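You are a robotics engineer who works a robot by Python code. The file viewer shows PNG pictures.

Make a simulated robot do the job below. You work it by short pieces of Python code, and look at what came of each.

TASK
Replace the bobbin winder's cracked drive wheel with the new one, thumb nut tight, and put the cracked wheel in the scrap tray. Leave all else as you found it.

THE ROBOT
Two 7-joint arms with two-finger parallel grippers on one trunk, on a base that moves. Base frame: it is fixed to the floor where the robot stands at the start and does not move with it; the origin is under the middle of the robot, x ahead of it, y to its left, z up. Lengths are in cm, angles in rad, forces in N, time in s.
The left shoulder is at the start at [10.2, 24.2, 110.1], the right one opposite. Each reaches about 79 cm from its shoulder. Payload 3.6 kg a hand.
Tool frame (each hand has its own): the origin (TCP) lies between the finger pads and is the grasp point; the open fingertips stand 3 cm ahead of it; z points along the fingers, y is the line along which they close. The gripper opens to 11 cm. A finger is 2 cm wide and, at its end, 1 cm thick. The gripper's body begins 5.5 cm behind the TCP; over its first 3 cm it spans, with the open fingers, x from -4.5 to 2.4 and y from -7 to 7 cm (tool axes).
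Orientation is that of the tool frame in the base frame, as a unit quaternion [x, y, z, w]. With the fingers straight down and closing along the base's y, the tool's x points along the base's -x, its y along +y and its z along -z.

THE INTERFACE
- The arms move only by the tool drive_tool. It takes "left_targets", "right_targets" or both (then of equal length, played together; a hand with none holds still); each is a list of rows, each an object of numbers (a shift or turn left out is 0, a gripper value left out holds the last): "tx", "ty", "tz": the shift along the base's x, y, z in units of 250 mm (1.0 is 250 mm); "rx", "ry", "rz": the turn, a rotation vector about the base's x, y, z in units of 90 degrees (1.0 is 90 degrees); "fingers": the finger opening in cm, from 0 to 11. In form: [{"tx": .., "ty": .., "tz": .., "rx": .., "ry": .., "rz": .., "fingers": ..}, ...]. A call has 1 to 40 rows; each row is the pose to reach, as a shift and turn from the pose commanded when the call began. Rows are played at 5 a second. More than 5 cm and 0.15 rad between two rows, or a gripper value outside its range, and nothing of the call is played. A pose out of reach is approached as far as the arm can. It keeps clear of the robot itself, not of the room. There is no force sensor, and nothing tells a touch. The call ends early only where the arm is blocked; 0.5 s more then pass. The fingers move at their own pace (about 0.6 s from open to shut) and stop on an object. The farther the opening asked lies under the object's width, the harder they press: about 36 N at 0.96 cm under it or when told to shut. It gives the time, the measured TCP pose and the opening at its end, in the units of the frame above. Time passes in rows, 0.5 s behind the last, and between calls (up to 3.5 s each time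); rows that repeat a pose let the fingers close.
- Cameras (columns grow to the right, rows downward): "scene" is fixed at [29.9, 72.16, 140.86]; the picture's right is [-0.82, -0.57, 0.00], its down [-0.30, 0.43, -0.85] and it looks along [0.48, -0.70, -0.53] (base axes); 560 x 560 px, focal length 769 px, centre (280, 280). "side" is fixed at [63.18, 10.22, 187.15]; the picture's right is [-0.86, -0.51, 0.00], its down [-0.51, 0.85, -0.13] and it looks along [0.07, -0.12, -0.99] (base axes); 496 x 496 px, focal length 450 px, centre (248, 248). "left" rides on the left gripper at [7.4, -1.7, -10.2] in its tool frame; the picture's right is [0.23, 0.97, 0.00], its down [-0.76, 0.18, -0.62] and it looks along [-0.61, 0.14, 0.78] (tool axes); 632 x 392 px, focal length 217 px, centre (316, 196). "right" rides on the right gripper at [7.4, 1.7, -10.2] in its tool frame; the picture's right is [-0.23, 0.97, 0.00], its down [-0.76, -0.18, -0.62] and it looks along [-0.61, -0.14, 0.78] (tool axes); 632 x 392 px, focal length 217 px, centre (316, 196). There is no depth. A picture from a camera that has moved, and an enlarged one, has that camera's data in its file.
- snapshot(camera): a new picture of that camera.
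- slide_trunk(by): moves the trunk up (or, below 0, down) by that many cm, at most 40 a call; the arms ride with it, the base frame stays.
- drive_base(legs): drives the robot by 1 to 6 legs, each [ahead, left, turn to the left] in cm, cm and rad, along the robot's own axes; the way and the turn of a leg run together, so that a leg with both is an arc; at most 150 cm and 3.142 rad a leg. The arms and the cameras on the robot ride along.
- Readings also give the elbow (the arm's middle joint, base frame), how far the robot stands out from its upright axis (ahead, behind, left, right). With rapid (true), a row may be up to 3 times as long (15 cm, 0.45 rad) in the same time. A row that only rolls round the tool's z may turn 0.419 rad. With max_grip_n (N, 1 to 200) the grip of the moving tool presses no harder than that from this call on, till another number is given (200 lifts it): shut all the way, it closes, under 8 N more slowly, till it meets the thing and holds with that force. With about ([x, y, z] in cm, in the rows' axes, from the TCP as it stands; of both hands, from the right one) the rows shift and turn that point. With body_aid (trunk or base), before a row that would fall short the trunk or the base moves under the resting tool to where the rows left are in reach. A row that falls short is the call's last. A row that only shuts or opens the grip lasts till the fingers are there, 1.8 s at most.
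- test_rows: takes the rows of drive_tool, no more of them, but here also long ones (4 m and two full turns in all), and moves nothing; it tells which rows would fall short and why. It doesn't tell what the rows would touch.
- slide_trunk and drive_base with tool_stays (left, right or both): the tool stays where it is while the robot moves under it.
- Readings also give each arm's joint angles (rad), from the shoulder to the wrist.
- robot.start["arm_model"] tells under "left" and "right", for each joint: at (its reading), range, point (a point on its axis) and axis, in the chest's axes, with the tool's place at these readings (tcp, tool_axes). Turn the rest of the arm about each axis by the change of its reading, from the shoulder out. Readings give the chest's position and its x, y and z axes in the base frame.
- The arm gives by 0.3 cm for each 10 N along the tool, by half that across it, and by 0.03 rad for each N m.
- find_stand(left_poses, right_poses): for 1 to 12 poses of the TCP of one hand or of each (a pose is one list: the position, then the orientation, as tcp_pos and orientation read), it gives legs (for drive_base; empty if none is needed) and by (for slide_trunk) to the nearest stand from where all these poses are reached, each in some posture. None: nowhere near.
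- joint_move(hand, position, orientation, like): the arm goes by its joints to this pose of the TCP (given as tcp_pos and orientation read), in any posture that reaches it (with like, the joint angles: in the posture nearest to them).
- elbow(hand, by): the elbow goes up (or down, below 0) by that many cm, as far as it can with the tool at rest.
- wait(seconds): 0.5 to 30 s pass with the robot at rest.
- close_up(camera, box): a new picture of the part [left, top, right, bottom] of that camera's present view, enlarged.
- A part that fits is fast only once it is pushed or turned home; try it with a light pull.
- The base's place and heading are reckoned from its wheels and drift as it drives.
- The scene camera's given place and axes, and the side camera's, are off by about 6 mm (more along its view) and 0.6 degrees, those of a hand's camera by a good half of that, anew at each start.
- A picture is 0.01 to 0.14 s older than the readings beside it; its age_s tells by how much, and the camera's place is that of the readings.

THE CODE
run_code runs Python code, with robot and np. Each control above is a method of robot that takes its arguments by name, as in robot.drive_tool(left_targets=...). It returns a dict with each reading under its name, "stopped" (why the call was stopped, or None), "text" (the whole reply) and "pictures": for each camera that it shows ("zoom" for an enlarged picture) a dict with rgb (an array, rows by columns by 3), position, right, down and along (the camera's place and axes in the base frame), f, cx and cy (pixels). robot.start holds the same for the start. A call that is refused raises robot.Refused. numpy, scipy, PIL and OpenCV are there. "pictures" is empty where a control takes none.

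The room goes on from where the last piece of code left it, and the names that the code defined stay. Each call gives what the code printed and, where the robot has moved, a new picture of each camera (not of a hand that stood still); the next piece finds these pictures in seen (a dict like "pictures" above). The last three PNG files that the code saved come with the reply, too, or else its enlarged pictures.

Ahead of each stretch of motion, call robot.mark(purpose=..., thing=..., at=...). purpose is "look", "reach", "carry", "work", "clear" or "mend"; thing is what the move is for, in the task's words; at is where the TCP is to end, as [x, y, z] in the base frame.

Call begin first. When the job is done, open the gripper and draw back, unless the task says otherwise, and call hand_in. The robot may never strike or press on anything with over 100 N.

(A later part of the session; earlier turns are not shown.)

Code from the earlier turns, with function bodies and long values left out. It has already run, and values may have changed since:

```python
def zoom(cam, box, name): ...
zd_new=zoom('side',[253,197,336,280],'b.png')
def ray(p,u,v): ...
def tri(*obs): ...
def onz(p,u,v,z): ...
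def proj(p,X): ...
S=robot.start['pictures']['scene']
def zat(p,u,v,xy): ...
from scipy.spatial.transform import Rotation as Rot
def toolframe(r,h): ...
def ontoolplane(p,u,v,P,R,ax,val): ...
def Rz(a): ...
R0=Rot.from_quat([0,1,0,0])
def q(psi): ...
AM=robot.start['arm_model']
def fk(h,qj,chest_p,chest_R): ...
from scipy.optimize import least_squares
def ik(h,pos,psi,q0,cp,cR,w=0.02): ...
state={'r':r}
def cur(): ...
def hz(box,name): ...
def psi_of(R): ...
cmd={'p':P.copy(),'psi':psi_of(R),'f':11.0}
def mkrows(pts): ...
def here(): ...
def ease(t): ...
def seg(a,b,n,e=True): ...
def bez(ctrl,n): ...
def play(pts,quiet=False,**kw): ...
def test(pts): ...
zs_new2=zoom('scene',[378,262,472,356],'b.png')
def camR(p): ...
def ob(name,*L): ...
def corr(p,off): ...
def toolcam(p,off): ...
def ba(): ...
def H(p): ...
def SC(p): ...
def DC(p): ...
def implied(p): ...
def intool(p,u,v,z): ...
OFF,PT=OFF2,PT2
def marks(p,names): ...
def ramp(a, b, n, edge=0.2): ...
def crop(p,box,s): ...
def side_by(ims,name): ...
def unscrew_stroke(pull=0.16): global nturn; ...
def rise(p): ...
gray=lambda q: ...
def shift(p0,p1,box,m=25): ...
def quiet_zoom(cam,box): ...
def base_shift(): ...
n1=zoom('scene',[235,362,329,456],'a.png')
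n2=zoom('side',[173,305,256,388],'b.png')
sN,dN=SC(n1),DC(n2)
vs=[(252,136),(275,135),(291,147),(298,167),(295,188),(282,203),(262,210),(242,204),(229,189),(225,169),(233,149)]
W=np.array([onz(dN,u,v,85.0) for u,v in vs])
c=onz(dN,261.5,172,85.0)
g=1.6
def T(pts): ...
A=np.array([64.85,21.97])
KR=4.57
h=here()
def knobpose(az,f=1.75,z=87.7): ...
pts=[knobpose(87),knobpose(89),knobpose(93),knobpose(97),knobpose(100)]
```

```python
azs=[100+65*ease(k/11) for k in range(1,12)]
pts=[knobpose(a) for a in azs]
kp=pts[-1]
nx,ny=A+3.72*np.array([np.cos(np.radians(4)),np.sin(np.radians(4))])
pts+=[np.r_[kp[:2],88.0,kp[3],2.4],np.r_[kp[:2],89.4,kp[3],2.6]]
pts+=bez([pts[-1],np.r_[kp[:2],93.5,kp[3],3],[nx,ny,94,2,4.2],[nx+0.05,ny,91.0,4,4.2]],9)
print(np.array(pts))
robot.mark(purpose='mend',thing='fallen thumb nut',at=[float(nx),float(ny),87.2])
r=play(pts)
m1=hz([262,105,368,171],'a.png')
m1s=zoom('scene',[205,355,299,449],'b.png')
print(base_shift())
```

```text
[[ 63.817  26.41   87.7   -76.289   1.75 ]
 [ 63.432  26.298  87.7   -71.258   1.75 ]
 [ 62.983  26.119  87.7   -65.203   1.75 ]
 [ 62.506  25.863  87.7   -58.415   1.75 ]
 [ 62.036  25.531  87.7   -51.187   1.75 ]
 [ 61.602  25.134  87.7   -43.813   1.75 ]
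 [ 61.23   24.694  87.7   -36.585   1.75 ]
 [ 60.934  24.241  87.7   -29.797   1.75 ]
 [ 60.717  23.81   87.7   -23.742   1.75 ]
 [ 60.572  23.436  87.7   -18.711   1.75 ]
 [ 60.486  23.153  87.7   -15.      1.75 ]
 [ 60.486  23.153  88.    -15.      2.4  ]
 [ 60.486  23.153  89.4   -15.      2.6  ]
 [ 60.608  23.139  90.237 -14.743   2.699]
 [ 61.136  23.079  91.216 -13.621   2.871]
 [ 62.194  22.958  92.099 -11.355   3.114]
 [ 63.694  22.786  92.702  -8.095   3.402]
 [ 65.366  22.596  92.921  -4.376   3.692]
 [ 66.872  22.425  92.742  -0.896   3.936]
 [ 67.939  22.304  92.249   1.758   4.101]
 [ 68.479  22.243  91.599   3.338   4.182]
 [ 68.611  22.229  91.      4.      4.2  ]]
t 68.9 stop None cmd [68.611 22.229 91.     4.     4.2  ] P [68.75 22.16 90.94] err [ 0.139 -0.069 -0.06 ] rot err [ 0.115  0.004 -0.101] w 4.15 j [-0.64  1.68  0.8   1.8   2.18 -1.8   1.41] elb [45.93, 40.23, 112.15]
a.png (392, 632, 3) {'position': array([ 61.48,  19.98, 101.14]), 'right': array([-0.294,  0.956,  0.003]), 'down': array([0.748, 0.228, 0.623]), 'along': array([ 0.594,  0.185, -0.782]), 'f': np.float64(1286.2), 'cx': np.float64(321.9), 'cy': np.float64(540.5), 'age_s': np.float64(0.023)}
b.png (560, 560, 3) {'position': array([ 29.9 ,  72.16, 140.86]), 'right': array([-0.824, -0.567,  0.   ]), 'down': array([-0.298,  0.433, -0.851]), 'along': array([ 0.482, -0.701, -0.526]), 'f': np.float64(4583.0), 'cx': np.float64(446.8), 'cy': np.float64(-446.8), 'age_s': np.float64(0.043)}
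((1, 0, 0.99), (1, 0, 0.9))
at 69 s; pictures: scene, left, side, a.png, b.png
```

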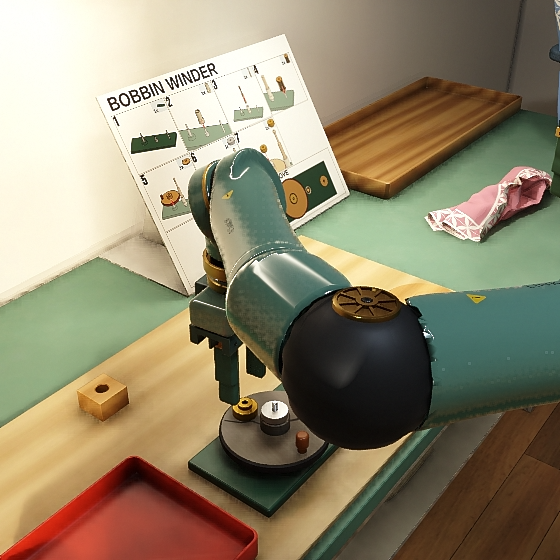

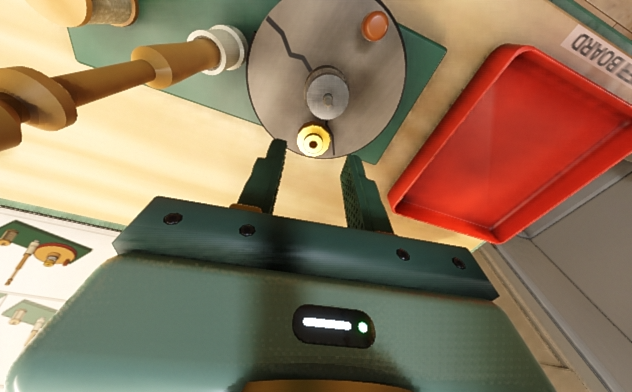

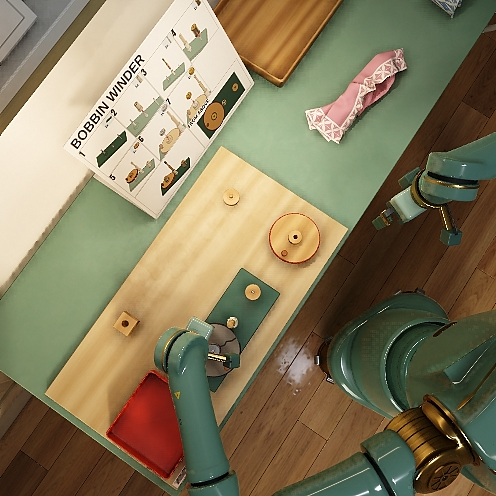

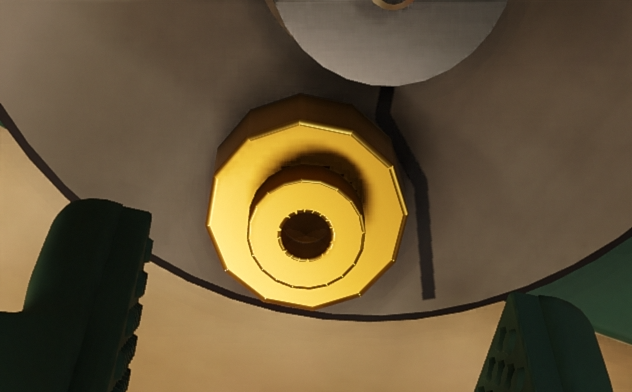

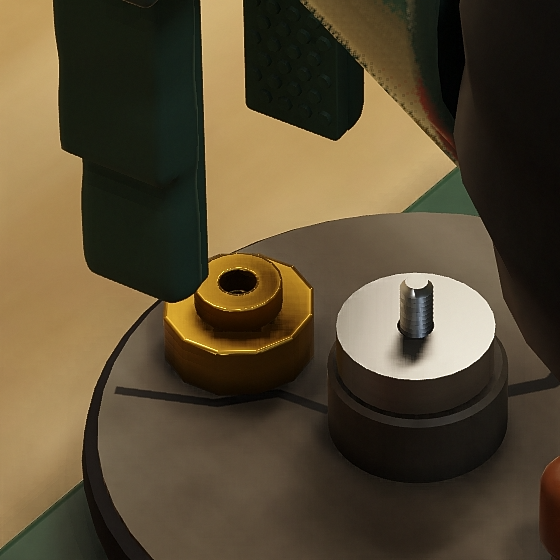

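```python
def fit12(p,vs,zs):
    for z in zs:
        W=np.array([intool(p,u,v,z) for u,v in vs]);c=W.mean(0)
        an=np.arctan2(*(W-c)[:,1::-1].T);ph=np.degrees(np.angle(np.exp(12j*an).mean())/12)
        print(z,c,round(np.linalg.norm(W-c,axis=1).mean(),3),'vertex phase',round(ph,1))
vs=[(300,121),(352,132),(393,167),(408,215),(396,263),(361,297),(314,310),(265,301),(225,271),(206,227),(215,177),(249,139)]
fit12(m1,vs,[5.6,5.8,6.0])
Pi,Ri=implied(m1);print(Pi)
print('boss top',tri((H(m1),305.5,235),(SC(m1s),237,280)))
print('knurl top vertex',[tri((H(m1),*a),(SC(m1s),*b)) for a,b in [((393,167),(262,353)),((408,215),(221,356)),((352,132),(295,340)),((396,263),(186,343))]])
print('crack end',tri((H(m1),429,298),(SC(m1s),116,390)))
for sx,uv in [(-1,(245,106)),(1,(338,139))]:
    X=Pi+Ri@[sx*0.97,-2.15,3.02];print(X,proj(SC(m1s),X),zat(SC(m1s),*uv,X[:2]))
print(tri((H(m1),151,213),(SC(m1s),338,139)))
```

```text
5.6 [ 0.14  -0.191  5.6  ] 1.356 vertex phase 13.3
5.8 [ 0.052 -0.175  5.8  ] 1.372 vertex phase 13.3
6.0 [-0.036 -0.158  6.   ] 1.389 vertex phase 13.3
[68.732 22.227 90.94 ]
boss top (array([68.729, 22.065, 85.445]), [0.027, 0.027])
knurl top vertex [(array([67.604, 22.943, 84.955]), [0.084, 0.084]), (array([68.202, 23.373, 84.907]), [0.088, 0.088]), (array([67.345, 22.281, 84.895]), [0.074, 0.074]), (array([68.924, 23.452, 84.912]), [0.09, 0.09])]
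crack end (array([69.811, 24.331, 83.95 ]), [0.033, 0.033])
[69.847 20.159 87.912] [245.578  95.252] [69.86  20.169 87.662]
[67.912 20.024 87.913] [336.673 129.642] [67.894 20.011 87.696]
(array([67.951, 20.018, 87.715]), [0.06, 0.06])
at 69 s; pictures: none, as the robot has not moved
```

```python
nx,ny,psn=68.57,22.06,5.7
robot.mark(purpose='mend',thing='fallen thumb nut',at=[nx,ny,87.35])
pts=bez([here(),[nx,ny,90,psn,4.0],[nx,ny,87.35,psn,3.8]],6)
pts+=[[nx,ny,87.35,psn,3.8],[nx,ny,87.35,psn,2.2],[nx,ny,87.35,psn,2.2]]
r=play(pts)
m2=hz([262,120,368,186],'a.png')
m2s=zoom('scene',[205,355,299,449],'b.png')
```

```text
t 71.2 stop None cmd [68.57 22.06 87.35  5.7   2.2 ] P [68.62 21.99 87.49] err [ 0.05 -0.07  0.14] rot err [0.103 0.235 0.145] w 2.67 j [-0.7   1.7   0.74  1.79  2.1  -1.64  1.38] elb [46.44, 39.88, 112.32]
a.png (392, 632, 3) {'position': array([61.67, 19.69, 97.65]), 'right': array([-0.325,  0.946,  0.002]), 'down': array([0.742, 0.254, 0.62 ]), 'along': array([ 0.586,  0.203, -0.785]), 'f': np.float64(1286.2), 'cx': np.float64(321.9), 'cy': np.float64(451.4), 'age_s': np.float64(0.026)}
b.png (560, 560, 3) {'position': array([ 29.9 ,  72.16, 140.86]), 'right': array([-0.824, -0.567,  0.   ]), 'down': array([-0.298,  0.433, -0.851]), 'along': array([ 0.482, -0.701, -0.526]), 'f': np.float64(4583.0), 'cx': np.float64(446.8), 'cy': np.float64(-446.8), 'age_s': np.float64(0.046)}
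at 71 s; pictures: scene, left, side, a.png, b.png
```

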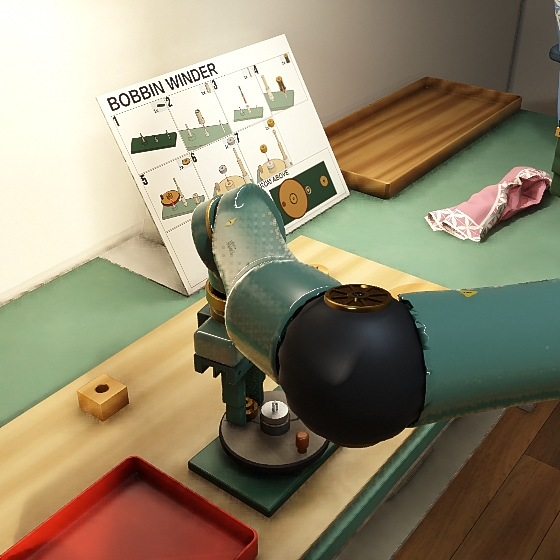

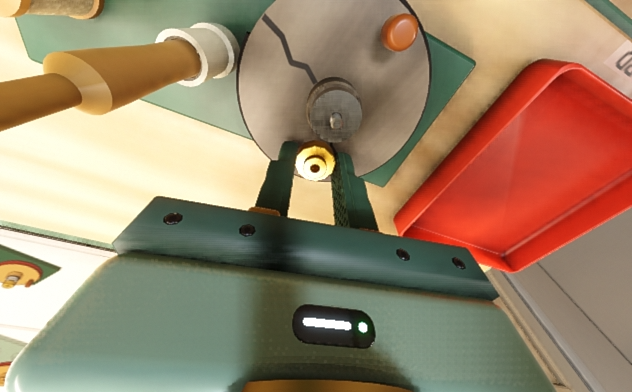

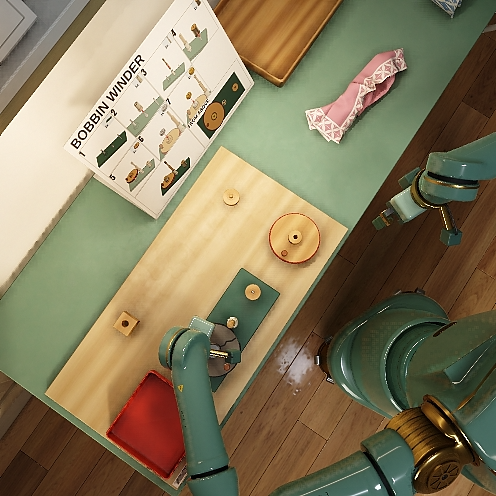

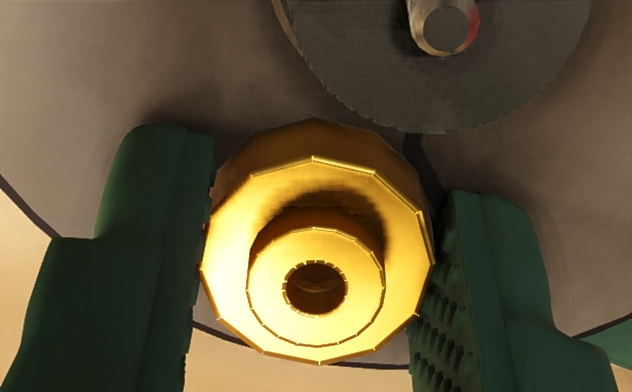

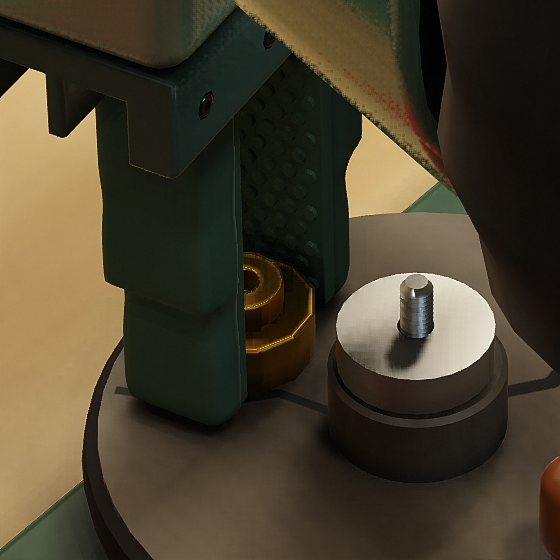

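```python
robot.mark(purpose='mend',thing='thumb nut',at=[nx,ny,88.6])
r=play(seg(here(),[nx,ny,88.6,psn,2.2],4))
m3=hz([262,120,368,186],'a.png')
m3s=zoom('scene',[205,355,299,449],'b.png')
print(shift(m2,m3,(240,220,400,350)))
```

```text
t 72.3 stop None cmd [68.57 22.06 88.6   5.7   2.2 ] P [68.64 22.03 88.69] err [ 0.07 -0.03  0.09] rot err [0.103 0.235 0.145] w 2.67 j [-0.67  1.7   0.75  1.8   2.13 -1.69  1.4 ] elb [46.36, 39.57, 112.29]
a.png (392, 632, 3) {'position': array([61.48, 19.53, 98.86]), 'right': array([-0.327,  0.945,  0.002]), 'down': array([0.742, 0.255, 0.621]), 'along': array([ 0.586,  0.204, -0.784]), 'f': np.float64(1286.2), 'cx': np.float64(321.9), 'cy': np.float64(451.4), 'age_s': np.float64(0.027)}
b.png (560, 560, 3) {'position': array([ 29.9 ,  72.16, 140.86]), 'right': array([-0.824, -0.567,  0.   ]), 'down': array([-0.298,  0.433, -0.851]), 'along': array([ 0.482, -0.701, -0.526]), 'f': np.float64(4583.0), 'cx': np.float64(446.8), 'cy': np.float64(-446.8), 'age_s': np.float64(0.047)}
(0, 0, 0.99)
at 72 s; pictures: scene, left, side, a.png, b.png
```

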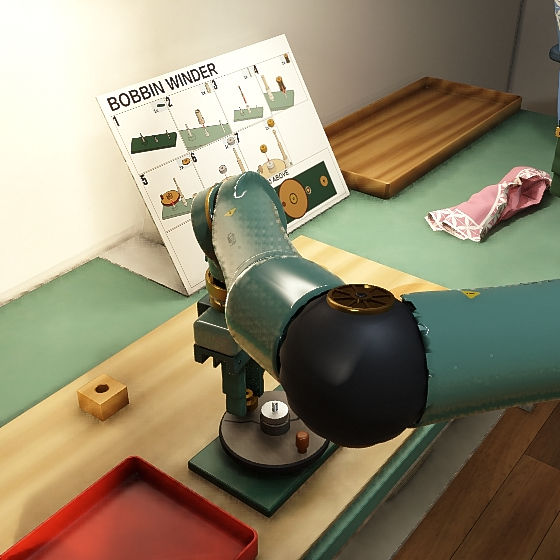

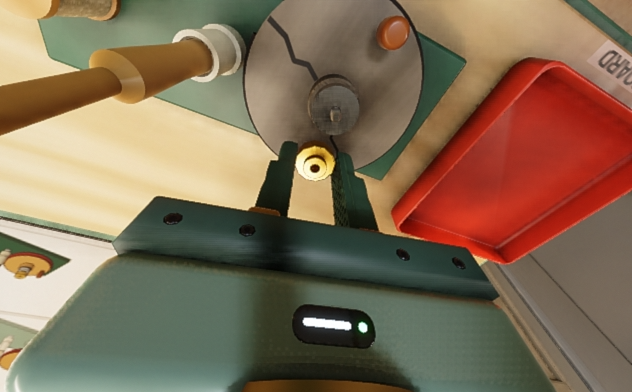

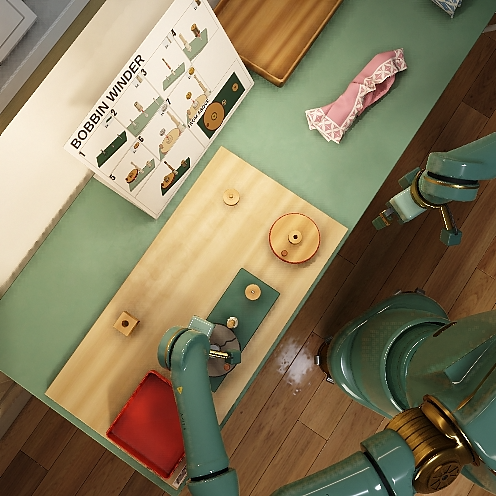

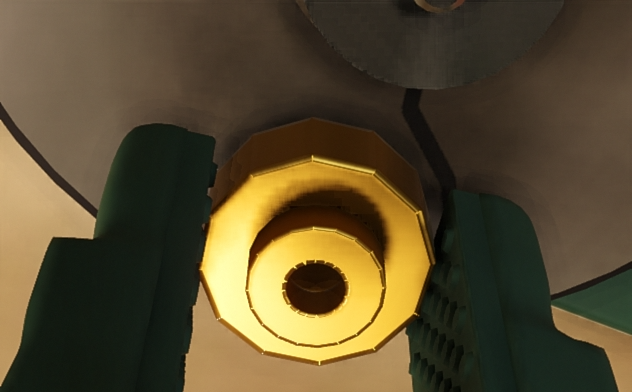

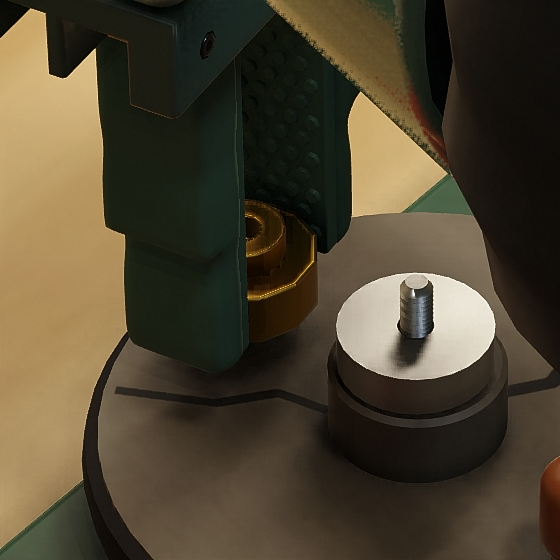

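```python
def boxes(w):
    B=[((-2.45,2.45),(-5.6,5.6),(-7.3,-5.4)),((-2.7,2.7),(-5.6,5.6),(-11.3,-7.2)),((-4.6,-2.4),(-2.2,2.2),(-13,-7.0)),((-4,4),(-4,4),(-15,-11)),((-6.5,6.5),(-6.5,6.5),(-24,-15)),
       ((6.1,10.6),(-3.7,0.2),(-13.6,-9.0)),((3,8),(-2.6,0.2),(-14.5,-11))]
    for s in (1,-1):
        B.append(((-1,1),tuple(sorted((s*w/2,s*(w/2+1.0)))),(0.5,3.05)))
        B.append(((-1.1,1.1),tuple(sorted((s*w/2,s*(w/2+1.6)))),(-5.5,0.5)))
    return B
def cyl(c,r,z0,z1,dz=0.5):
    return np.array([[c[0]+r*np.cos(a),c[1]+r*np.sin(a),z] for a in np.linspace(0,2*np.pi,16,endpoint=False) for z in np.r_[np.arange(z0,z1,dz),z1]])
BOB=np.vstack([cyl((64.42,14.69),0.7,87,98.25),cyl((64.42,14.69),1.05,84.5,87.5),cyl((64.42,14.69),1.27,83,84.7)])
SPOOL=np.vstack([cyl((63.92,6.52),1.7,81.6,86.2),cyl((63.92,6.52),0.3,86,86.9)])
def clear(pose,cloud):
    Rt=(Rz(pose[3])*R0).as_matrix();X=(cloud-np.array(pose[:3]))@Rt;d=1e9
    for b in boxes(max(pose[4],2.7)):
        b=np.array(b);e=np.maximum(0,np.maximum(b[:,0]-X,X-b[:,1]));d=min(d,np.linalg.norm(e,axis=1).min())
    return d
HN=np.array([62.0,-2.0,97.0]);BETA=20.0
bd=np.array([np.cos(np.radians(BETA)),np.sin(np.radians(BETA)),0]);bl=np.array([-bd[1],bd[0],0])
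RH1=Rot.from_matrix(np.array([[0,0,-1.],bl,bd]).T)
rr=state['r']
cmdR={'p':np.array([46.92,-22.04,103.08]),'R':Rz(-26.82)*R0,'f':11.0}
print(rr['right_tcp_pos'],rr['right_orientation'])
def mkrowsR(L):
    out=[]
    for p,Rr,f in L:
        d=(np.array(p)-cmdR['p'])/25;rv=(Rr*cmdR['R'].inv()).as_rotvec(degrees=True)/90
        out.append(dict(tx=float(d[0]),ty=float(d[1]),tz=float(d[2]),rx=float(rv[0]),ry=float(rv[1]),rz=float(rv[2]),fingers=float(f)))
    return out
n=24
Lp=bez([here(),[nx+0.3,ny,97,psn,2.2],[77,21,101,-15,2.2],[73,3,100.5,-55,2.2],[HN[0],HN[1],HN[2]+2.75,BETA-90,2.2]],n)
print([round(clear(p,BOB),1) for p in Lp])
pre=HN-7.5*bd
rv=(RH1*cmdR['R'].inv()).as_rotvec();print(np.degrees(np.linalg.norm(rv)))
Rp=[]
for k,c in enumerate(bez([cmdR['p'],[48,-16,101],pre-4*bd,pre],n)):
    t=ease((k+1)/n);Rp.append((c,Rot.from_rotvec(rv*t)*cmdR['R'],11+(4.6-11)*min(1,t*1.3)))
RH2=Rot.from_rotvec(bd*np.pi)*RH1
gr=HN-1.5*bd
extra=[(gr,RH1,4.6),(gr,RH1,4.6)]
print(robot.test_rows(left_targets=mkrows(Lp+[Lp[-1]]*2),right_targets=mkrowsR(Rp+extra))['text'])
for sg in (1,-1):
    L=[(pre,RH1,4.6)]+[(pre+(np.array([55.5,-26,97])-pre)*t,Rot.from_rotvec(sg*bd*np.pi*t)*RH1,2.2) for t in (0.25,0.5,0.75,1)]+[(gr,RH2,2.2)]
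    print(sg,robot.test_rows(right_targets=mkrowsR(L))['text'])
```

```text
[46.95, -22.04, 103.02] [0.232, 0.973, 0.001, -0.001]
[np.float64(1.9), np.float64(2.0), np.float64(2.1), np.float64(2.4), np.float64(2.6), np.float64(3.2), np.float64(3.9), np.float64(4.6), np.float64(5.3), np.float64(5.3), np.float64(5.3), np.float64(5.5), np.float64(5.8), np.float64(6.4), np.float64(7.0), np.float64(7.7), np.float64(8.5), np.float64(9.4), np.float64(10.2), np.float64(11.1), np.float64(12.0), np.float64(12.4), np.float64(12.9), np.float64(13.3)]
99.082339009576
right hand would fall short: row 16, 17, 18, 19, 20, 21, 22, 23, 24, 25, 26 (row 16: joint 5 at its end (1 is at the shoulder); short by 0.8 cm and 0.07 rad; another posture of the arm reaches the last pose; with body_aid the robot looks for a place from which the rows are in reach)
1 right hand would fall short: row 1, 2, 3, 4, 5, 6 (row 1: joint 5 at its end (1 is at the shoulder); short by 7.0 cm and 0.593 rad; another posture of the arm reaches the last pose; with body_aid the robot looks for a place from which the rows are in reach)
-1 right hand would fall short: row 1, 2, 3, 4 (row 1: joint 5 at its end (1 is at the shoulder); short by 7.0 cm and 0.593 rad; another posture of the arm reaches the last pose; with body_aid the robot looks for a place from which the rows are in reach)
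at 72 s; pictures: scene, side
```

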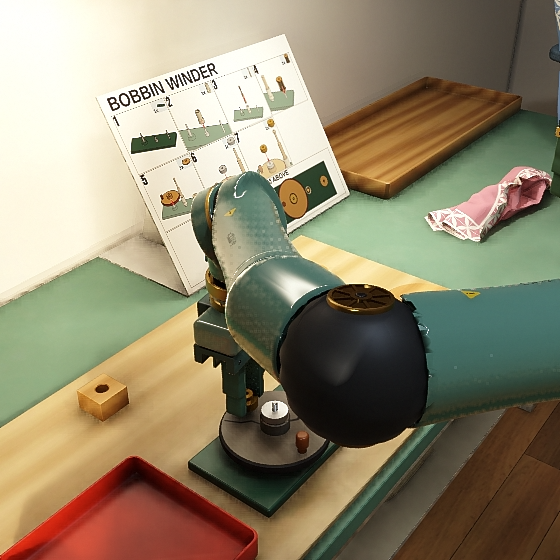

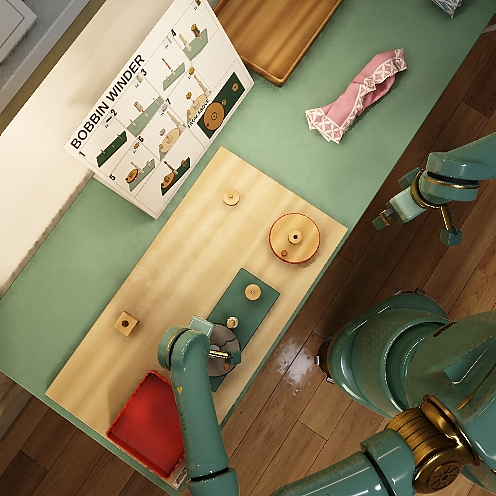

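```python
cpn=np.array(rr['chest position']);cRn=np.array(rr['chest axes']).T
def dls(h,qj,poses,sub=3):
    qj=np.array(qj,float);lo,hi=np.array(AM[h]['range']).T;out=[]
    p0,Rm0,_=fk(h,qj,cpn,cRn)
    for p1,R1 in poses:
        rv=(R1*Rot.from_matrix(Rm0).inv()).as_rotvec();m=max(1,int(max(np.linalg.norm(p1-p0)/2,np.linalg.norm(rv)/0.08)))
        for k in range(1,m+1):
            pt=p0+(p1-p0)*k/m;Rt=(Rot.from_rotvec(rv*k/m)*Rot.from_matrix(Rm0)).as_matrix()
            for it in range(2):
                p,Rm,_=fk(h,qj,cpn,cRn);e=np.r_[(pt-p)/100,Rot.from_matrix(Rt@Rm.T).as_rotvec()]
                J=np.zeros((6,7))
                for i in range(7):
                    d=np.zeros(7);d[i]=1e-4;p2,R2,_=fk(h,qj+d,cpn,cRn);J[:,i]=np.r_[(p2-p)/100,Rot.from_matrix(R2@Rm.T).as_rotvec()]/1e-4
                qj=np.clip(qj+J.T@np.linalg.solve(J@J.T+1e-5*np.eye(6),e),lo,hi)
        p,Rm,pts_=fk(h,qj,cpn,cRn);out.append((qj.copy(),np.linalg.norm(p-p1),pts_[3]));p0,Rm0=np.array(p1),R1.as_matrix()
    return out
def frameH(beta):
    bd=np.array([np.cos(np.radians(beta)),np.sin(np.radians(beta)),0]);bl=np.array([-bd[1],bd[0],0])
    return bd,Rot.from_matrix(np.array([[0,0,-1.],bl,bd]).T)
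for Hn,beta in [([62,-2,97],50),([62,-2,97],65),([60,-2,97],80),([58,-3,97],65),([58,-3,97],90)]:
    Hn=np.array(Hn,float);bd_,Rh=frameH(beta)
    ps=[(Hn-7.5*bd_,Rh),(Hn-1.5*bd_,Rh),(Hn-7.5*bd_,Rh),(Hn-14*bd_,Rot.from_rotvec(bd_*np.pi/2)*Rh),(Hn-22*bd_,Rot.from_rotvec(bd_*np.pi)*Rh),(Hn-1.5*bd_,Rot.from_rotvec(bd_*np.pi)*Rh)]
    print(Hn,beta)
    for o in dls('right',rr['right_joint angles'],ps): print('   ',o[0],round(o[1],2),o[2])
    print(robot.test_rows(right_targets=mkrowsR([(p,Rr,4.6) for p,Rr in ps]))['text'])
```

```text
[62. -2. 97.] 50
    [ 1.258  0.269 -1.401  1.803 -2.862  0.195 -2.443] 0.06 [ 27.002 -44.904  94.862]
    [ 1.286  0.08  -1.411  1.587 -2.858  0.167 -2.457] 0.0 [ 30.415 -39.989  95.339]
    [ 1.254  0.269 -1.397  1.803 -2.862  0.197 -2.466] 0.0 [ 26.964 -44.865  94.768]
    [ 0.985  0.403 -1.113  1.993 -2.206  0.376 -1.792] 0.0 [ 20.284 -46.329  89.598]
    [ 0.609  0.439 -0.673  2.17  -1.996  0.75  -0.75 ] 0.0 [ 11.957 -44.097  84.247]
    [ 0.839 -0.125 -0.885  1.586 -2.26   0.645 -0.699] 0.0 [ 25.495 -31.078  86.274]
every row is in reach
[62. -2. 97.] 65
    [ 1.703  0.215 -1.875  1.545 -2.203 -0.467 -2.405] 0.0 [ 31.446 -45.36  106.467]
    [ 1.679  0.034 -1.853  1.38  -2.193 -0.437 -2.402] 0.0 [ 34.096 -40.355 105.78 ]
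    [ 1.703  0.215 -1.875  1.545 -2.203 -0.467 -2.405] 0.0 [ 31.446 -45.36  106.467]
    [ 1.891  0.328 -2.129  1.672 -1.886 -0.699 -0.936] 0.0 [ 29.312 -48.494 111.557]
    [ 2.045  0.452 -2.363  1.763 -1.811 -0.938  0.703] 0.0 [ 25.896 -51.363 115.347]
    [ 1.887 -0.061 -2.148  1.38  -1.624 -0.694  0.564] 0.0 [ 35.334 -38.036 111.469]
every row is in reach
[60. -2. 97.] 80
    [ 1.037 -0.038 -0.78   1.263 -1.523  1.298 -3.002] 0.05 [ 28.49  -35.818  90.353]
    [ 1.059 -0.163 -0.832  1.19  -1.579  1.206 -3.002] 0.01 [ 30.163 -32.248  91.264]
    [ 1.034 -0.031 -0.778  1.296 -1.57   1.28  -3.002] 0.01 [ 28.362 -36.001  90.28 ]
    [ 1.017  0.079 -0.694  1.332 -1.559  1.417 -3.002] 0.0 [ 26.606 -39.171  89.901]
    [ 1.042  0.231 -0.658  1.312 -1.474  1.555 -1.722] 0.0 [ 24.619 -43.561  90.87 ]
    [ 1.033 -0.175 -0.8    1.203 -1.626  1.216 -1.545] 0.0 [ 29.839 -31.733  90.748]
every row is in reach
[58. -3. 97.] 65
    [ 1.598  0.349 -1.754  1.739 -2.41  -0.314 -2.397] 0.0 [ 28.486 -48.402 103.753]
    [ 1.567  0.17  -1.718  1.598 -2.409 -0.257 -2.425] 0.0 [ 31.639 -43.767 102.732]
    [ 1.598  0.349 -1.755  1.739 -2.409 -0.315 -2.397] 0.0 [ 28.488 -48.402 103.758]
    [ 1.845  0.467 -2.068  1.846 -1.959 -0.593 -1.027] 0.0 [ 26.305 -51.539 110.271]
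    [ 2.058  0.577 -2.372  1.914 -1.865 -0.886  0.633] 0.0 [ 22.793 -53.729 115.284]
    [ 1.861  0.069 -2.082  1.597 -1.575 -0.599  0.339] 0.0 [ 33.825 -41.727 110.844]
every row is in reach
[58. -3. 97.] 90
    [ 1.115 -0.083 -0.759  1.076 -1.538  1.599 -3.002] 0.06 [ 30.336 -35.242  92.431]
    [ 1.116 -0.186 -0.809  1.065 -1.582  1.495 -3.002] 0.02 [ 31.305 -32.091  92.787]
    [ 1.118 -0.066 -0.763  1.131 -1.588  1.565 -3.002] 0.05 [ 30.192 -35.755  92.45 ]
    [ 1.138  0.021 -0.705  1.071 -1.565  1.719 -3.002] 0.0 [ 29.465 -38.544  92.911]
    [ 1.225  0.128 -0.719  0.923 -1.531  1.915 -2.047] 0.0 [ 29.175 -42.131  95.219]
    [ 1.072 -0.194 -0.762  1.103 -1.639  1.484 -1.715] 0.0 [ 30.698 -31.598  91.829]
right hand would fall short: row 1, 2, 3, 4, 5 (row 1: joint 7 at its end (1 is at the shoulder); short by 6.9 cm and 0.96 rad; another posture of the arm reaches the last pose; with body_aid the robot looks for a place from which the rows are in reach)
at 72 s; pictures: scene, side
```

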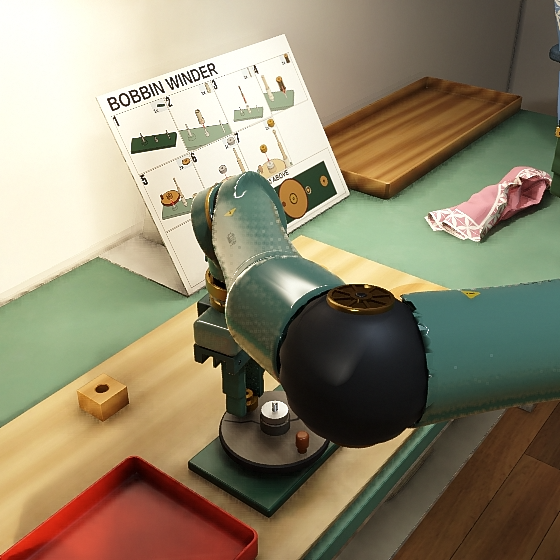

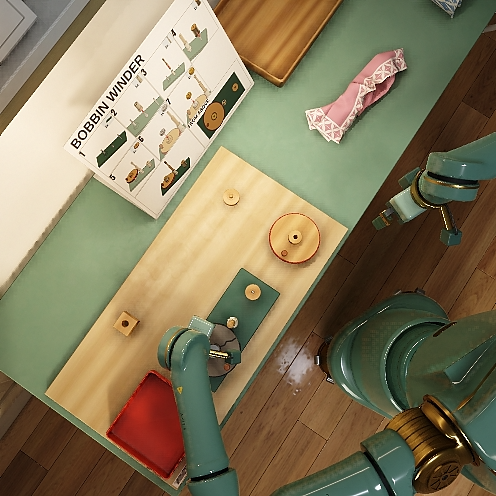

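```python
HN=np.array([62.0,-2.0,98.5]);BETA=65.0
bd,RH1=frameH(BETA);bl=np.array([-bd[1],bd[0],0])
n=26
Lp=bez([here(),[nx+0.3,ny,98,psn,2.2],[77,21,102,0,2.2],[73,3,102,-15,2.2],[HN[0],HN[1],HN[2]+2.75,BETA-90,2.2]],n)
print(min(clear(p,BOB) for p in Lp))
pre=HN-7.5*bd
rv=(RH1*cmdR['R'].inv()).as_rotvec();print(np.degrees(np.linalg.norm(rv)))
Rp=[]
for k,c in enumerate(bez([cmdR['p'],[50,-19,102],pre-4*bd,pre],n)):
    t=ease((k+1)/n);Rp.append((c,Rot.from_rotvec(rv*t)*cmdR['R'],11+(4.6-11)*min(1,t*1.3)))
print(max((Rp[i][1]*Rp[i-1][1].inv()).magnitude() for i in range(1,n)))
for o in dls('right',rr['right_joint angles'],[(p,Rr) for p,Rr,f in Rp])[::2]: print('   ',o[0],round(o[1],2),o[2])
for o in dls('left',state['r']['left_joint angles'],[(p[:3],Rz(p[3])*R0) for p in Lp])[1::4]: print(' L ',o[0],round(o[1],2),o[2])
gr=HN-1.5*bd
extra=[(gr,RH1,4.6),(gr,RH1,4.6)]
print(robot.test_rows(left_targets=mkrows(Lp+[Lp[-1]]*2),right_targets=mkrowsR(Rp+extra))['text'])
```

```text
1.8780561921389347
121.0562818884598
0.10145818787577078
    [ 2.21   0.248 -1.658  1.758 -1.76   1.795 -2.245] 0.0 [ 28.943 -45.104 122.461]
    [ 2.187  0.273 -1.633  1.811 -1.802  1.711 -2.232] 0.0 [ 28.702 -45.847 121.828]
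    [ 2.154  0.301 -1.608  1.872 -1.862  1.606 -2.22 ] 0.0 [ 28.477 -46.707 120.862]
    [ 2.107  0.33  -1.587  1.932 -1.941  1.48  -2.211] 0.0 [ 28.308 -47.605 119.498]
    [ 2.045  0.357 -1.573  1.984 -2.038  1.338 -2.209] 0.0 [ 28.211 -48.459 117.68 ]
    [ 1.968  0.379 -1.565  2.018 -2.147  1.18  -2.219] 0.0 [ 28.173 -49.181 115.377]
    [ 1.875  0.393 -1.559  2.026 -2.255  1.008 -2.249] 0.0 [ 28.158 -49.664 112.63 ]
    [ 1.775  0.398 -1.551  2.003 -2.334  0.818 -2.306] 0.0 [ 28.129 -49.801 109.661]
    [ 1.686  0.39  -1.548  1.949 -2.351  0.606 -2.397] 0.0 [ 28.135 -49.549 107.007]
    [ 1.641  0.37  -1.579  1.871 -2.279  0.363 -2.512] 0.0 [ 28.39  -49.004 105.565]
    [ 1.685  0.334 -1.694  1.779 -2.125  0.066 -2.594] 0.0 [ 29.258 -48.228 106.496]
    [ 1.756  0.277 -1.835  1.685 -2.065 -0.225 -2.537] 0.0 [ 30.487 -46.981 108.235]
    [ 1.766  0.23  -1.891  1.601 -2.096 -0.411 -2.463] 0.0 [ 31.326 -45.85  108.368]
 L  [-0.633  1.685  0.767  1.805  2.163 -1.756  1.422] 0.0 [ 46.349  40.158 112.386]
 L  [-0.573  1.738  0.801  1.75   2.279 -1.87   1.439] 0.0 [ 47.121  39.374 113.948]
 L  [-0.568  1.869  0.829  1.653  2.388 -1.901  1.395] 0.0 [ 49.039  37.036 116.793]
 L  [-0.607  2.026  0.871  1.605  2.466 -1.872  1.347] 0.0 [ 51.226  33.513 119.511]
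 L  [-0.646  2.169  0.922  1.654  2.504 -1.812  1.349] 0.0 [ 52.882  29.809 121.509]
 L  [-0.66   2.273  0.968  1.77   2.51  -1.74   1.393] 0.0 [ 53.698  26.923 122.934]
 L  [-0.652  2.324  0.998  1.895  2.502 -1.684  1.449] 0.0 [ 53.825  25.543 123.846]
every row is in reach
at 72 s; pictures: scene, side
```

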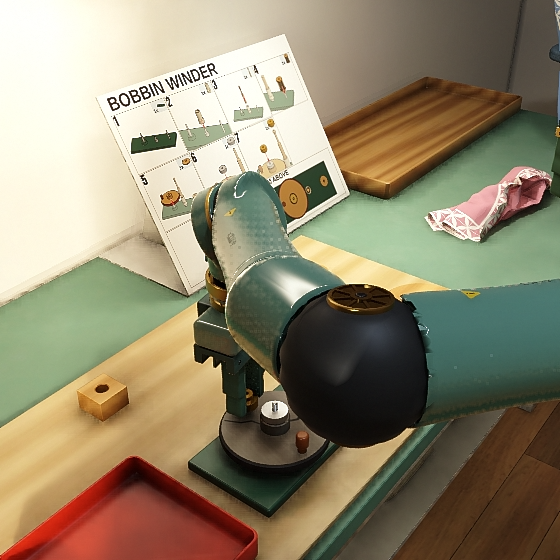

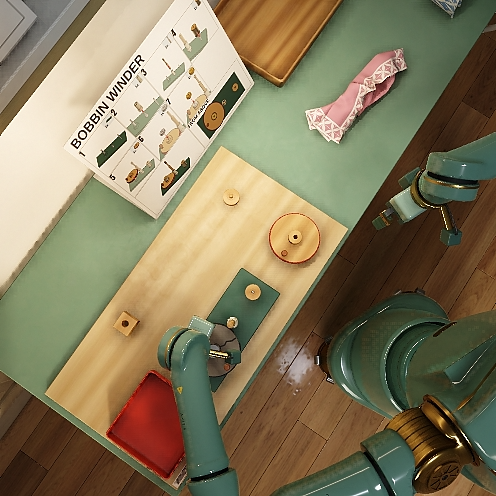

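```python
def play2(Lp=None,Rp=None,**kw):
    a={}
    if Lp is not None: Lp=[np.array(p,float) for p in Lp];a['left_targets']=mkrows(Lp)
    if Rp is not None: a['right_targets']=mkrowsR(Rp)
    r=robot.drive_tool(**a,**kw);state['r']=r
    if Lp is not None: cmd['p']=Lp[-1][:3].copy();cmd['psi']=Lp[-1][3];cmd['f']=Lp[-1][4]
    if Rp is not None: cmdR['p']=np.array(Rp[-1][0],float);cmdR['R']=Rp[-1][1];cmdR['f']=Rp[-1][2]
    P,R=cur();Pr,Rr=toolframe(r,'right')
    print('t',r['t'],r['stopped'])
    print(' L',P,'err',P-cmd['p'],Rot.from_matrix(R@(Rz(cmd['psi'])*R0).as_matrix().T).as_rotvec(degrees=True),'w',r['left_width'],np.round(r['left_joint angles'],2),r['left_elbow'])
    print(' R',Pr,'err',Pr-cmdR['p'],(Rot.from_matrix(Rr)*cmdR['R'].inv()).as_rotvec(degrees=True),'w',r['right_width'],np.round(r['right_joint angles'],2),r['right_elbow'])
    if r['stopped']: print(r['text']);raise RuntimeError('stopped')
    return r
robot.mark(purpose='mend',thing='thumb nut, passed to the right hand to turn it right side up',at=[62.0,-2.0,101.25])
r=play2(Lp,Rp)
h1=hz([180,100,400,236],'a.png')
h1r=zoom('right',[230,100,400,205],'b.png')
u,v=proj(SC(S),HN-2*bd);print(u,v)
h1s=zoom('scene',[int(u)-50,int(v)-50,int(u)+50,int(v)+50],'c.png')
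print(shift(m2,hz([262,120,368,186],'/tmp/x.png'),(240,220,400,350)))
```

```text
t 78.6 None
 L [ 61.99  -2.13 101.35] err [-0.01 -0.13  0.1 ] [0.137 0.087 0.042] w 2.67 [-0.65  2.33  1.    1.89  2.5  -1.68  1.44] [53.77, 25.65, 124.0]
 R [58.68 -8.97 98.48] err [-0.15  -0.173 -0.02 ] [-0.087  0.137  0.178] w 4.64 [ 1.76  0.21 -1.9   1.56 -2.14 -0.48 -2.41] [31.48, -45.31, 108.39]
a.png (392, 632, 3) {'position': array([ 54.74,  -0.47, 111.42]), 'right': array([0.207, 0.978, 0.002]), 'down': array([ 0.765, -0.163,  0.623]), 'along': array([ 0.61 , -0.127, -0.782]), 'f': np.float64(622.1), 'cx': np.float64(390.7), 'cy': np.float64(276.4), 'age_s': np.float64(0.035)}
b.png (392, 632, 3) {'position': array([ 52.86, -17.4 ,  91.17]), 'right': array([-0.884,  0.409,  0.226]), 'down': array([-0.101, -0.64 ,  0.762]), 'along': array([0.456, 0.651, 0.607]), 'f': np.float64(805.1), 'cx': np.float64(319.7), 'cy': np.float64(357.7), 'age_s': np.float64(0.029)}
424.66740556236914 220.57242483435886
c.png (560, 560, 3) {'position': array([ 29.9 ,  72.16, 140.86]), 'right': array([-0.824, -0.567,  0.   ]), 'down': array([-0.298,  0.433, -0.851]), 'along': array([ 0.482, -0.701, -0.526]), 'f': np.float64(4308.0), 'cx': np.float64(-526.4), 'cy': np.float64(616.0), 'age_s': np.float64(0.022)}
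/tmp/x.png (392, 632, 3) {'position': array([ 54.74,  -0.47, 111.42]), 'right': array([0.207, 0.978, 0.002]), 'down': array([ 0.765, -0.163,  0.623]), 'along': array([ 0.61 , -0.127, -0.782]), 'f': np.float64(1286.2), 'cx': np.float64(321.9), 'cy': np.float64(451.4), 'age_s': np.float64(0.035)}
(0, 0, 0.95)
at 79 s; pictures: scene, right, left, side, b.png, c.png, x.png
```

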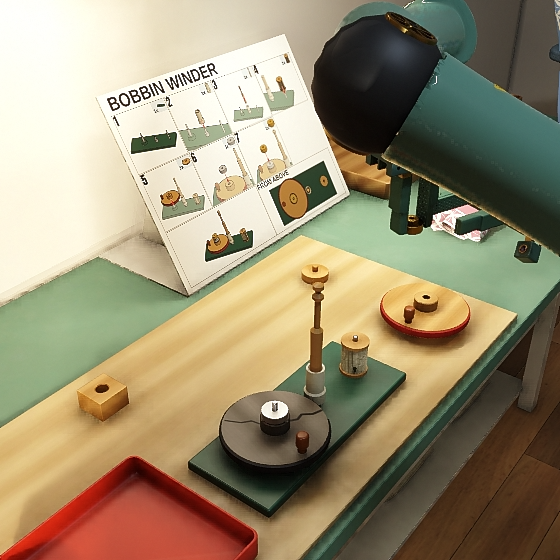

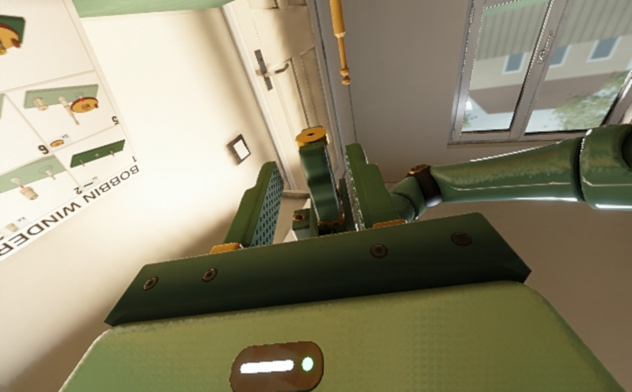

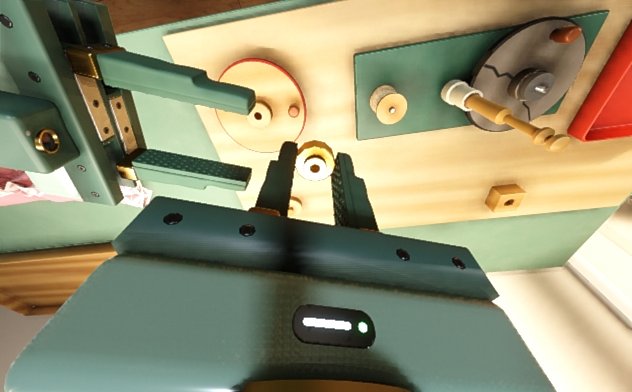

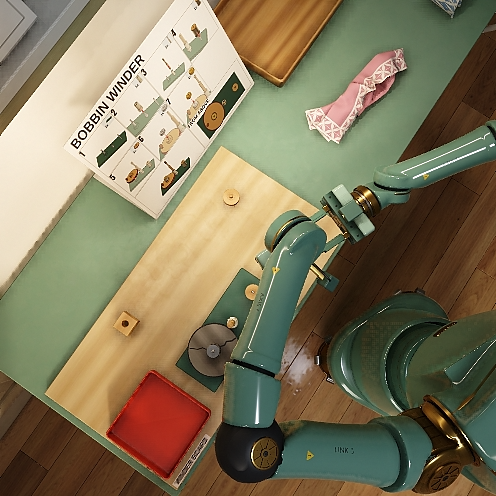

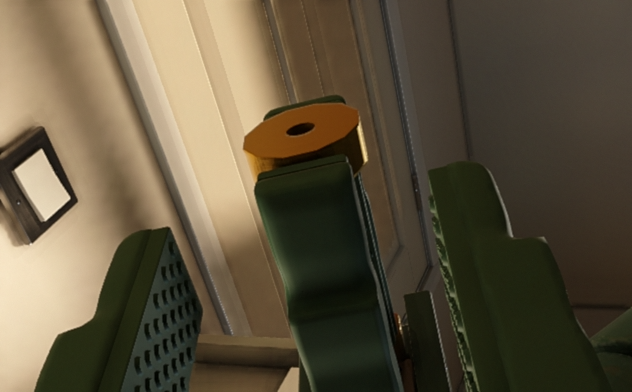

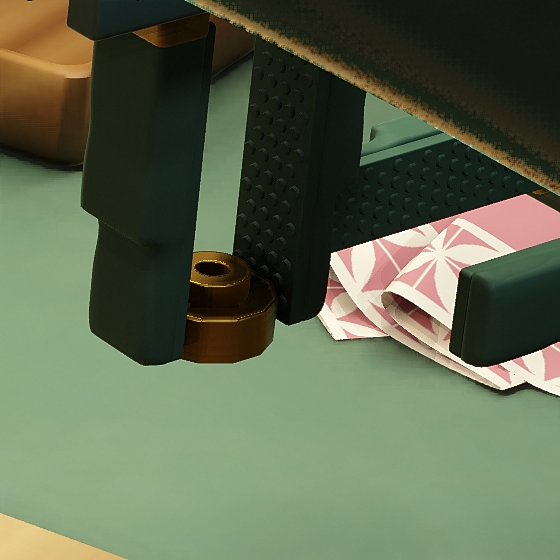

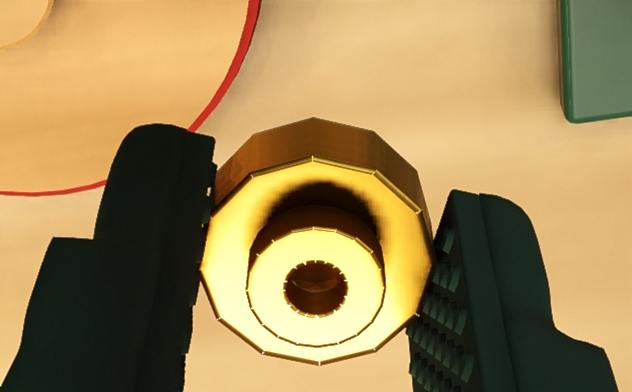

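```python
h1=hz([205,75,345,205],'a.png')
Pr,Rr=toolframe(state['r'],'right')
Pi,Ri=implied(h1);print(Pi)
mpR=np.array([7.4,1.7,-10.2]);Sy=np.diag([1,-1,1.])
mRR=np.array([[-0.227,0.974,0],[-0.762,-0.178,-0.623],[-0.607,-0.141,0.782]]).T
def impliedR(p):
    Rt=camR(p)@np.linalg.inv(mRR);return np.array(p['position'])-Rt@mpR,Rt
print(impliedR(h1r)[0],Pr)
Prm=(impliedR(h1r)[0]+Pr)/2
for sx in (1,-1):
    for sy in (1,-1):
        X=Prm+Rr@[sx*0.97,sy*2.36,3.02];print(sx,sy,X,proj(H(h1),X),proj(SC(h1s),X))
fit12(m2,[(313,156),(376,170),(421,211),(436,264),(420,316),(378,352),(321,365),(262,353),(217,319),(199,267),(210,215),(249,173)],[2.1,2.2,2.3,2.4])
print(intool(m2,315,288,1.85))
h1n=hz([205,45,325,160],'b.png')
h1w=hz([345,0,632,178],'c.png')
```

```text
a.png (392, 632, 3) {'position': array([ 54.74,  -0.47, 111.42]), 'right': array([0.207, 0.978, 0.002]), 'down': array([ 0.765, -0.163,  0.623]), 'along': array([ 0.61 , -0.127, -0.782]), 'f': np.float64(653.0), 'cx': np.float64(439.6), 'cy': np.float64(364.9), 'age_s': np.float64(0.035)}
[ 62.17   -2.035 101.22 ]
[58.678 -8.848 98.568] [58.68 -8.97 98.48]
1 1 [57.802 -5.179 97.551] [246.653  86.221] [453.383 340.677]
1 -1 [62.086 -7.16  97.543] [238.05  276.883] [305.842 251.705]
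-1 1 [57.807 -5.176 99.491] [222.24  115.711] [464.839 258.343]
-1 -1 [62.091 -7.157 99.483] [217.393 320.144] [315.233 171.416]
2.1 [ 0.119 -0.014  2.1  ] 1.354 vertex phase -14.7
2.2 [ 0.063 -0.002  2.2  ] 1.365 vertex phase -14.7
2.3 [0.007 0.01  2.3  ] 1.376 vertex phase -14.7
2.4 [-0.049  0.022  2.4  ] 1.386 vertex phase -14.7
[-0.016 -0.002  1.85 ]
b.png (392, 632, 3) {'position': array([ 54.74,  -0.47, 111.42]), 'right': array([0.207, 0.978, 0.002]), 'down': array([ 0.765, -0.163,  0.623]), 'along': array([ 0.61 , -0.127, -0.782]), 'f': np.float64(738.2), 'cx': np.float64(489.8), 'cy': np.float64(514.7), 'age_s': np.float64(0.035)}
c.png (392, 632, 3) {'position': array([ 54.74,  -0.47, 111.42]), 'right': array([0.207, 0.978, 0.002]), 'down': array([ 0.765, -0.163,  0.623]), 'along': array([ 0.61 , -0.127, -0.782]), 'f': np.float64(476.9), 'cx': np.float64(-63.9), 'cy': np.float64(431.6), 'age_s': np.float64(0.035)}
at 79 s; pictures: a.png, b.png, c.png
```

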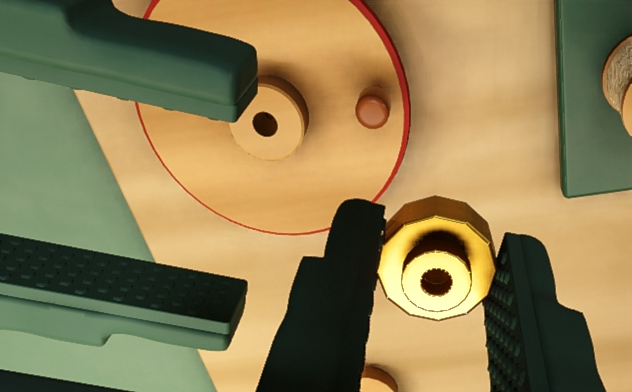

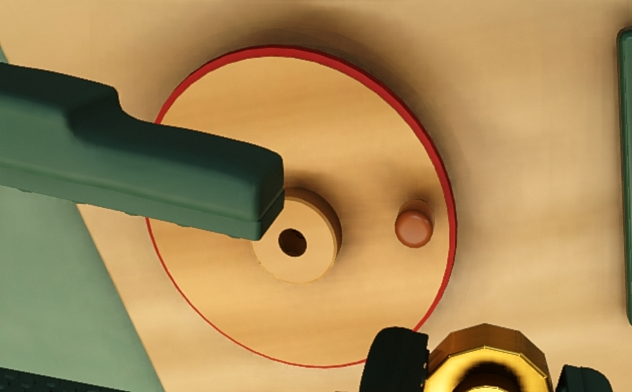

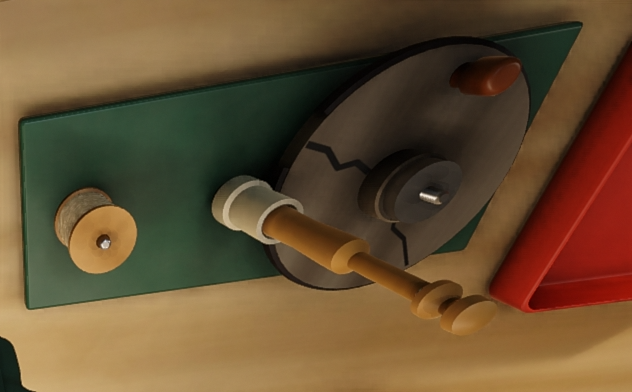

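```python
Pl,Rl=cur()
def fit_right(p,corners,w):
    Pr,Rr=toolframe(state['r'],'right');Pl,Rl=cur();Rrel=Rl.T@Rr;tc=toolcam(p,OFF['H'])
    f=lambda x:np.ravel([proj(tc,x+Rrel@[sx*0.97,sy*(w/2+0.06),3.02])-np.array(uv) for sx,sy,uv in corners])
    s=least_squares(f,Rl.T@(Pr-Pl));print('kin',Rl.T@(Pr-Pl),'seen',s.x,s.fun);return s.x
xr=fit_right(h1,[(1,1,(257,90)),(-1,1,(235,123)),(1,-1,(247,281)),(-1,-1,(229,324))],4.6)
print('new hub',tri((H(h1n),292,242.5),(SC(zs_new2),288,209.5),(DC(zd_new),253.5,238)),'knob',tri((H(h1n),413,230),(SC(zs_new2),187,279),(DC(zd_new),188,335)))
# nut in the right camera, relative to right tool
tcR=dict(position=mpR,right=mRR[:,0],down=mRR[:,1],along=mRR[:,2],f=h1r['f'],cx=h1r['cx'],cy=h1r['cy'])
Pr,Rr=toolframe(state['r'],'right')
for sy,uv in [(-1,(168,227)),(1,(428,171))]: print(proj(tcR,[0.97,sy*2.36,3.02]),uv)
X=Rr.T@(Pl+Rl@[0,0,3.3]-Pr);print(X,proj(tcR,X),(300,129))
```

```text
kin [ 0.108 -7.602  2.859] seen [ 0.204 -7.476  2.669] [ 1.102  1.677  0.121 -1.514  0.208 -0.176 -1.546  0.189]
new hub (array([61.995, -9.499, 84.308]), [0.084, 0.039, 0.052]) knob (array([62.289, -4.874, 84.932]), [0.082, 0.044, 0.043])
[184.108 215.647] (168, 227)
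[439.341 161.155] (428, 171)
[ 0.412 -0.126  7.604] [311.318 119.881] (300, 129)
at 79 s; pictures: none, as the robot has not moved
```

```python
gr=cmdR['p']+6.03*bd-0.12*bl
Rp=[(p,RH1,4.6+(4.0-4.6)*min(1,(k+1)/3)) for k,p in enumerate(seg(cmdR['p'],gr,7))]
Rp+=[(gr,RH1,4.0),(gr,RH1,2.2),(gr,RH1,2.2)]
robot.mark(purpose='mend',thing='thumb nut, passed to the right hand to turn it right side up',at=[float(x) for x in gr])
r=play2(None,Rp)
h2=hz([250,110,390,200],'a.png')
h2r=zoom('right',[250,125,380,205],'b.png')
h2s=zoom('scene',[374,170,474,270],'c.png')
```

```text
t 81.1 None
 L [ 61.97  -2.12 101.37] err [-0.03 -0.12  0.12] [0.    0.    0.042] w 2.67 [-0.65  2.33  1.    1.89  2.5  -1.68  1.44] [53.77, 25.65, 124.0]
 R [61.37 -3.42 98.59] err [-0.118 -0.037  0.09 ] [-0.019  0.18   0.11 ] w 2.64 [ 1.73  0.04 -1.87  1.4  -2.13 -0.44 -2.41] [34.05, -40.21, 107.41]
a.png (392, 632, 3) {'position': array([ 54.72,  -0.46, 111.44]), 'right': array([0.206, 0.979, 0.002]), 'down': array([ 0.766, -0.162,  0.622]), 'along': array([ 0.609, -0.127, -0.783]), 'f': np.float64(943.2), 'cx': np.float64(298.6), 'cy': np.float64(374.6), 'age_s': np.float64(0.039)}
b.png (392, 632, 3) {'position': array([ 55.57, -11.97,  91.36]), 'right': array([-0.881,  0.412,  0.233]), 'down': array([-0.098, -0.64 ,  0.762]), 'along': array([0.463, 0.649, 0.604]), 'f': np.float64(1052.8), 'cx': np.float64(320.9), 'cy': np.float64(346.7), 'age_s': np.float64(0.032)}
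c.png (560, 560, 3) {'position': array([ 29.9 ,  72.16, 140.86]), 'right': array([-0.824, -0.567,  0.   ]), 'down': array([-0.298,  0.433, -0.851]), 'along': array([ 0.482, -0.701, -0.526]), 'f': np.float64(4308.0), 'cx': np.float64(-526.4), 'cy': np.float64(616.0), 'age_s': np.float64(0.025)}
at 81 s; pictures: scene, right, side, a.png, b.png, c.png
```

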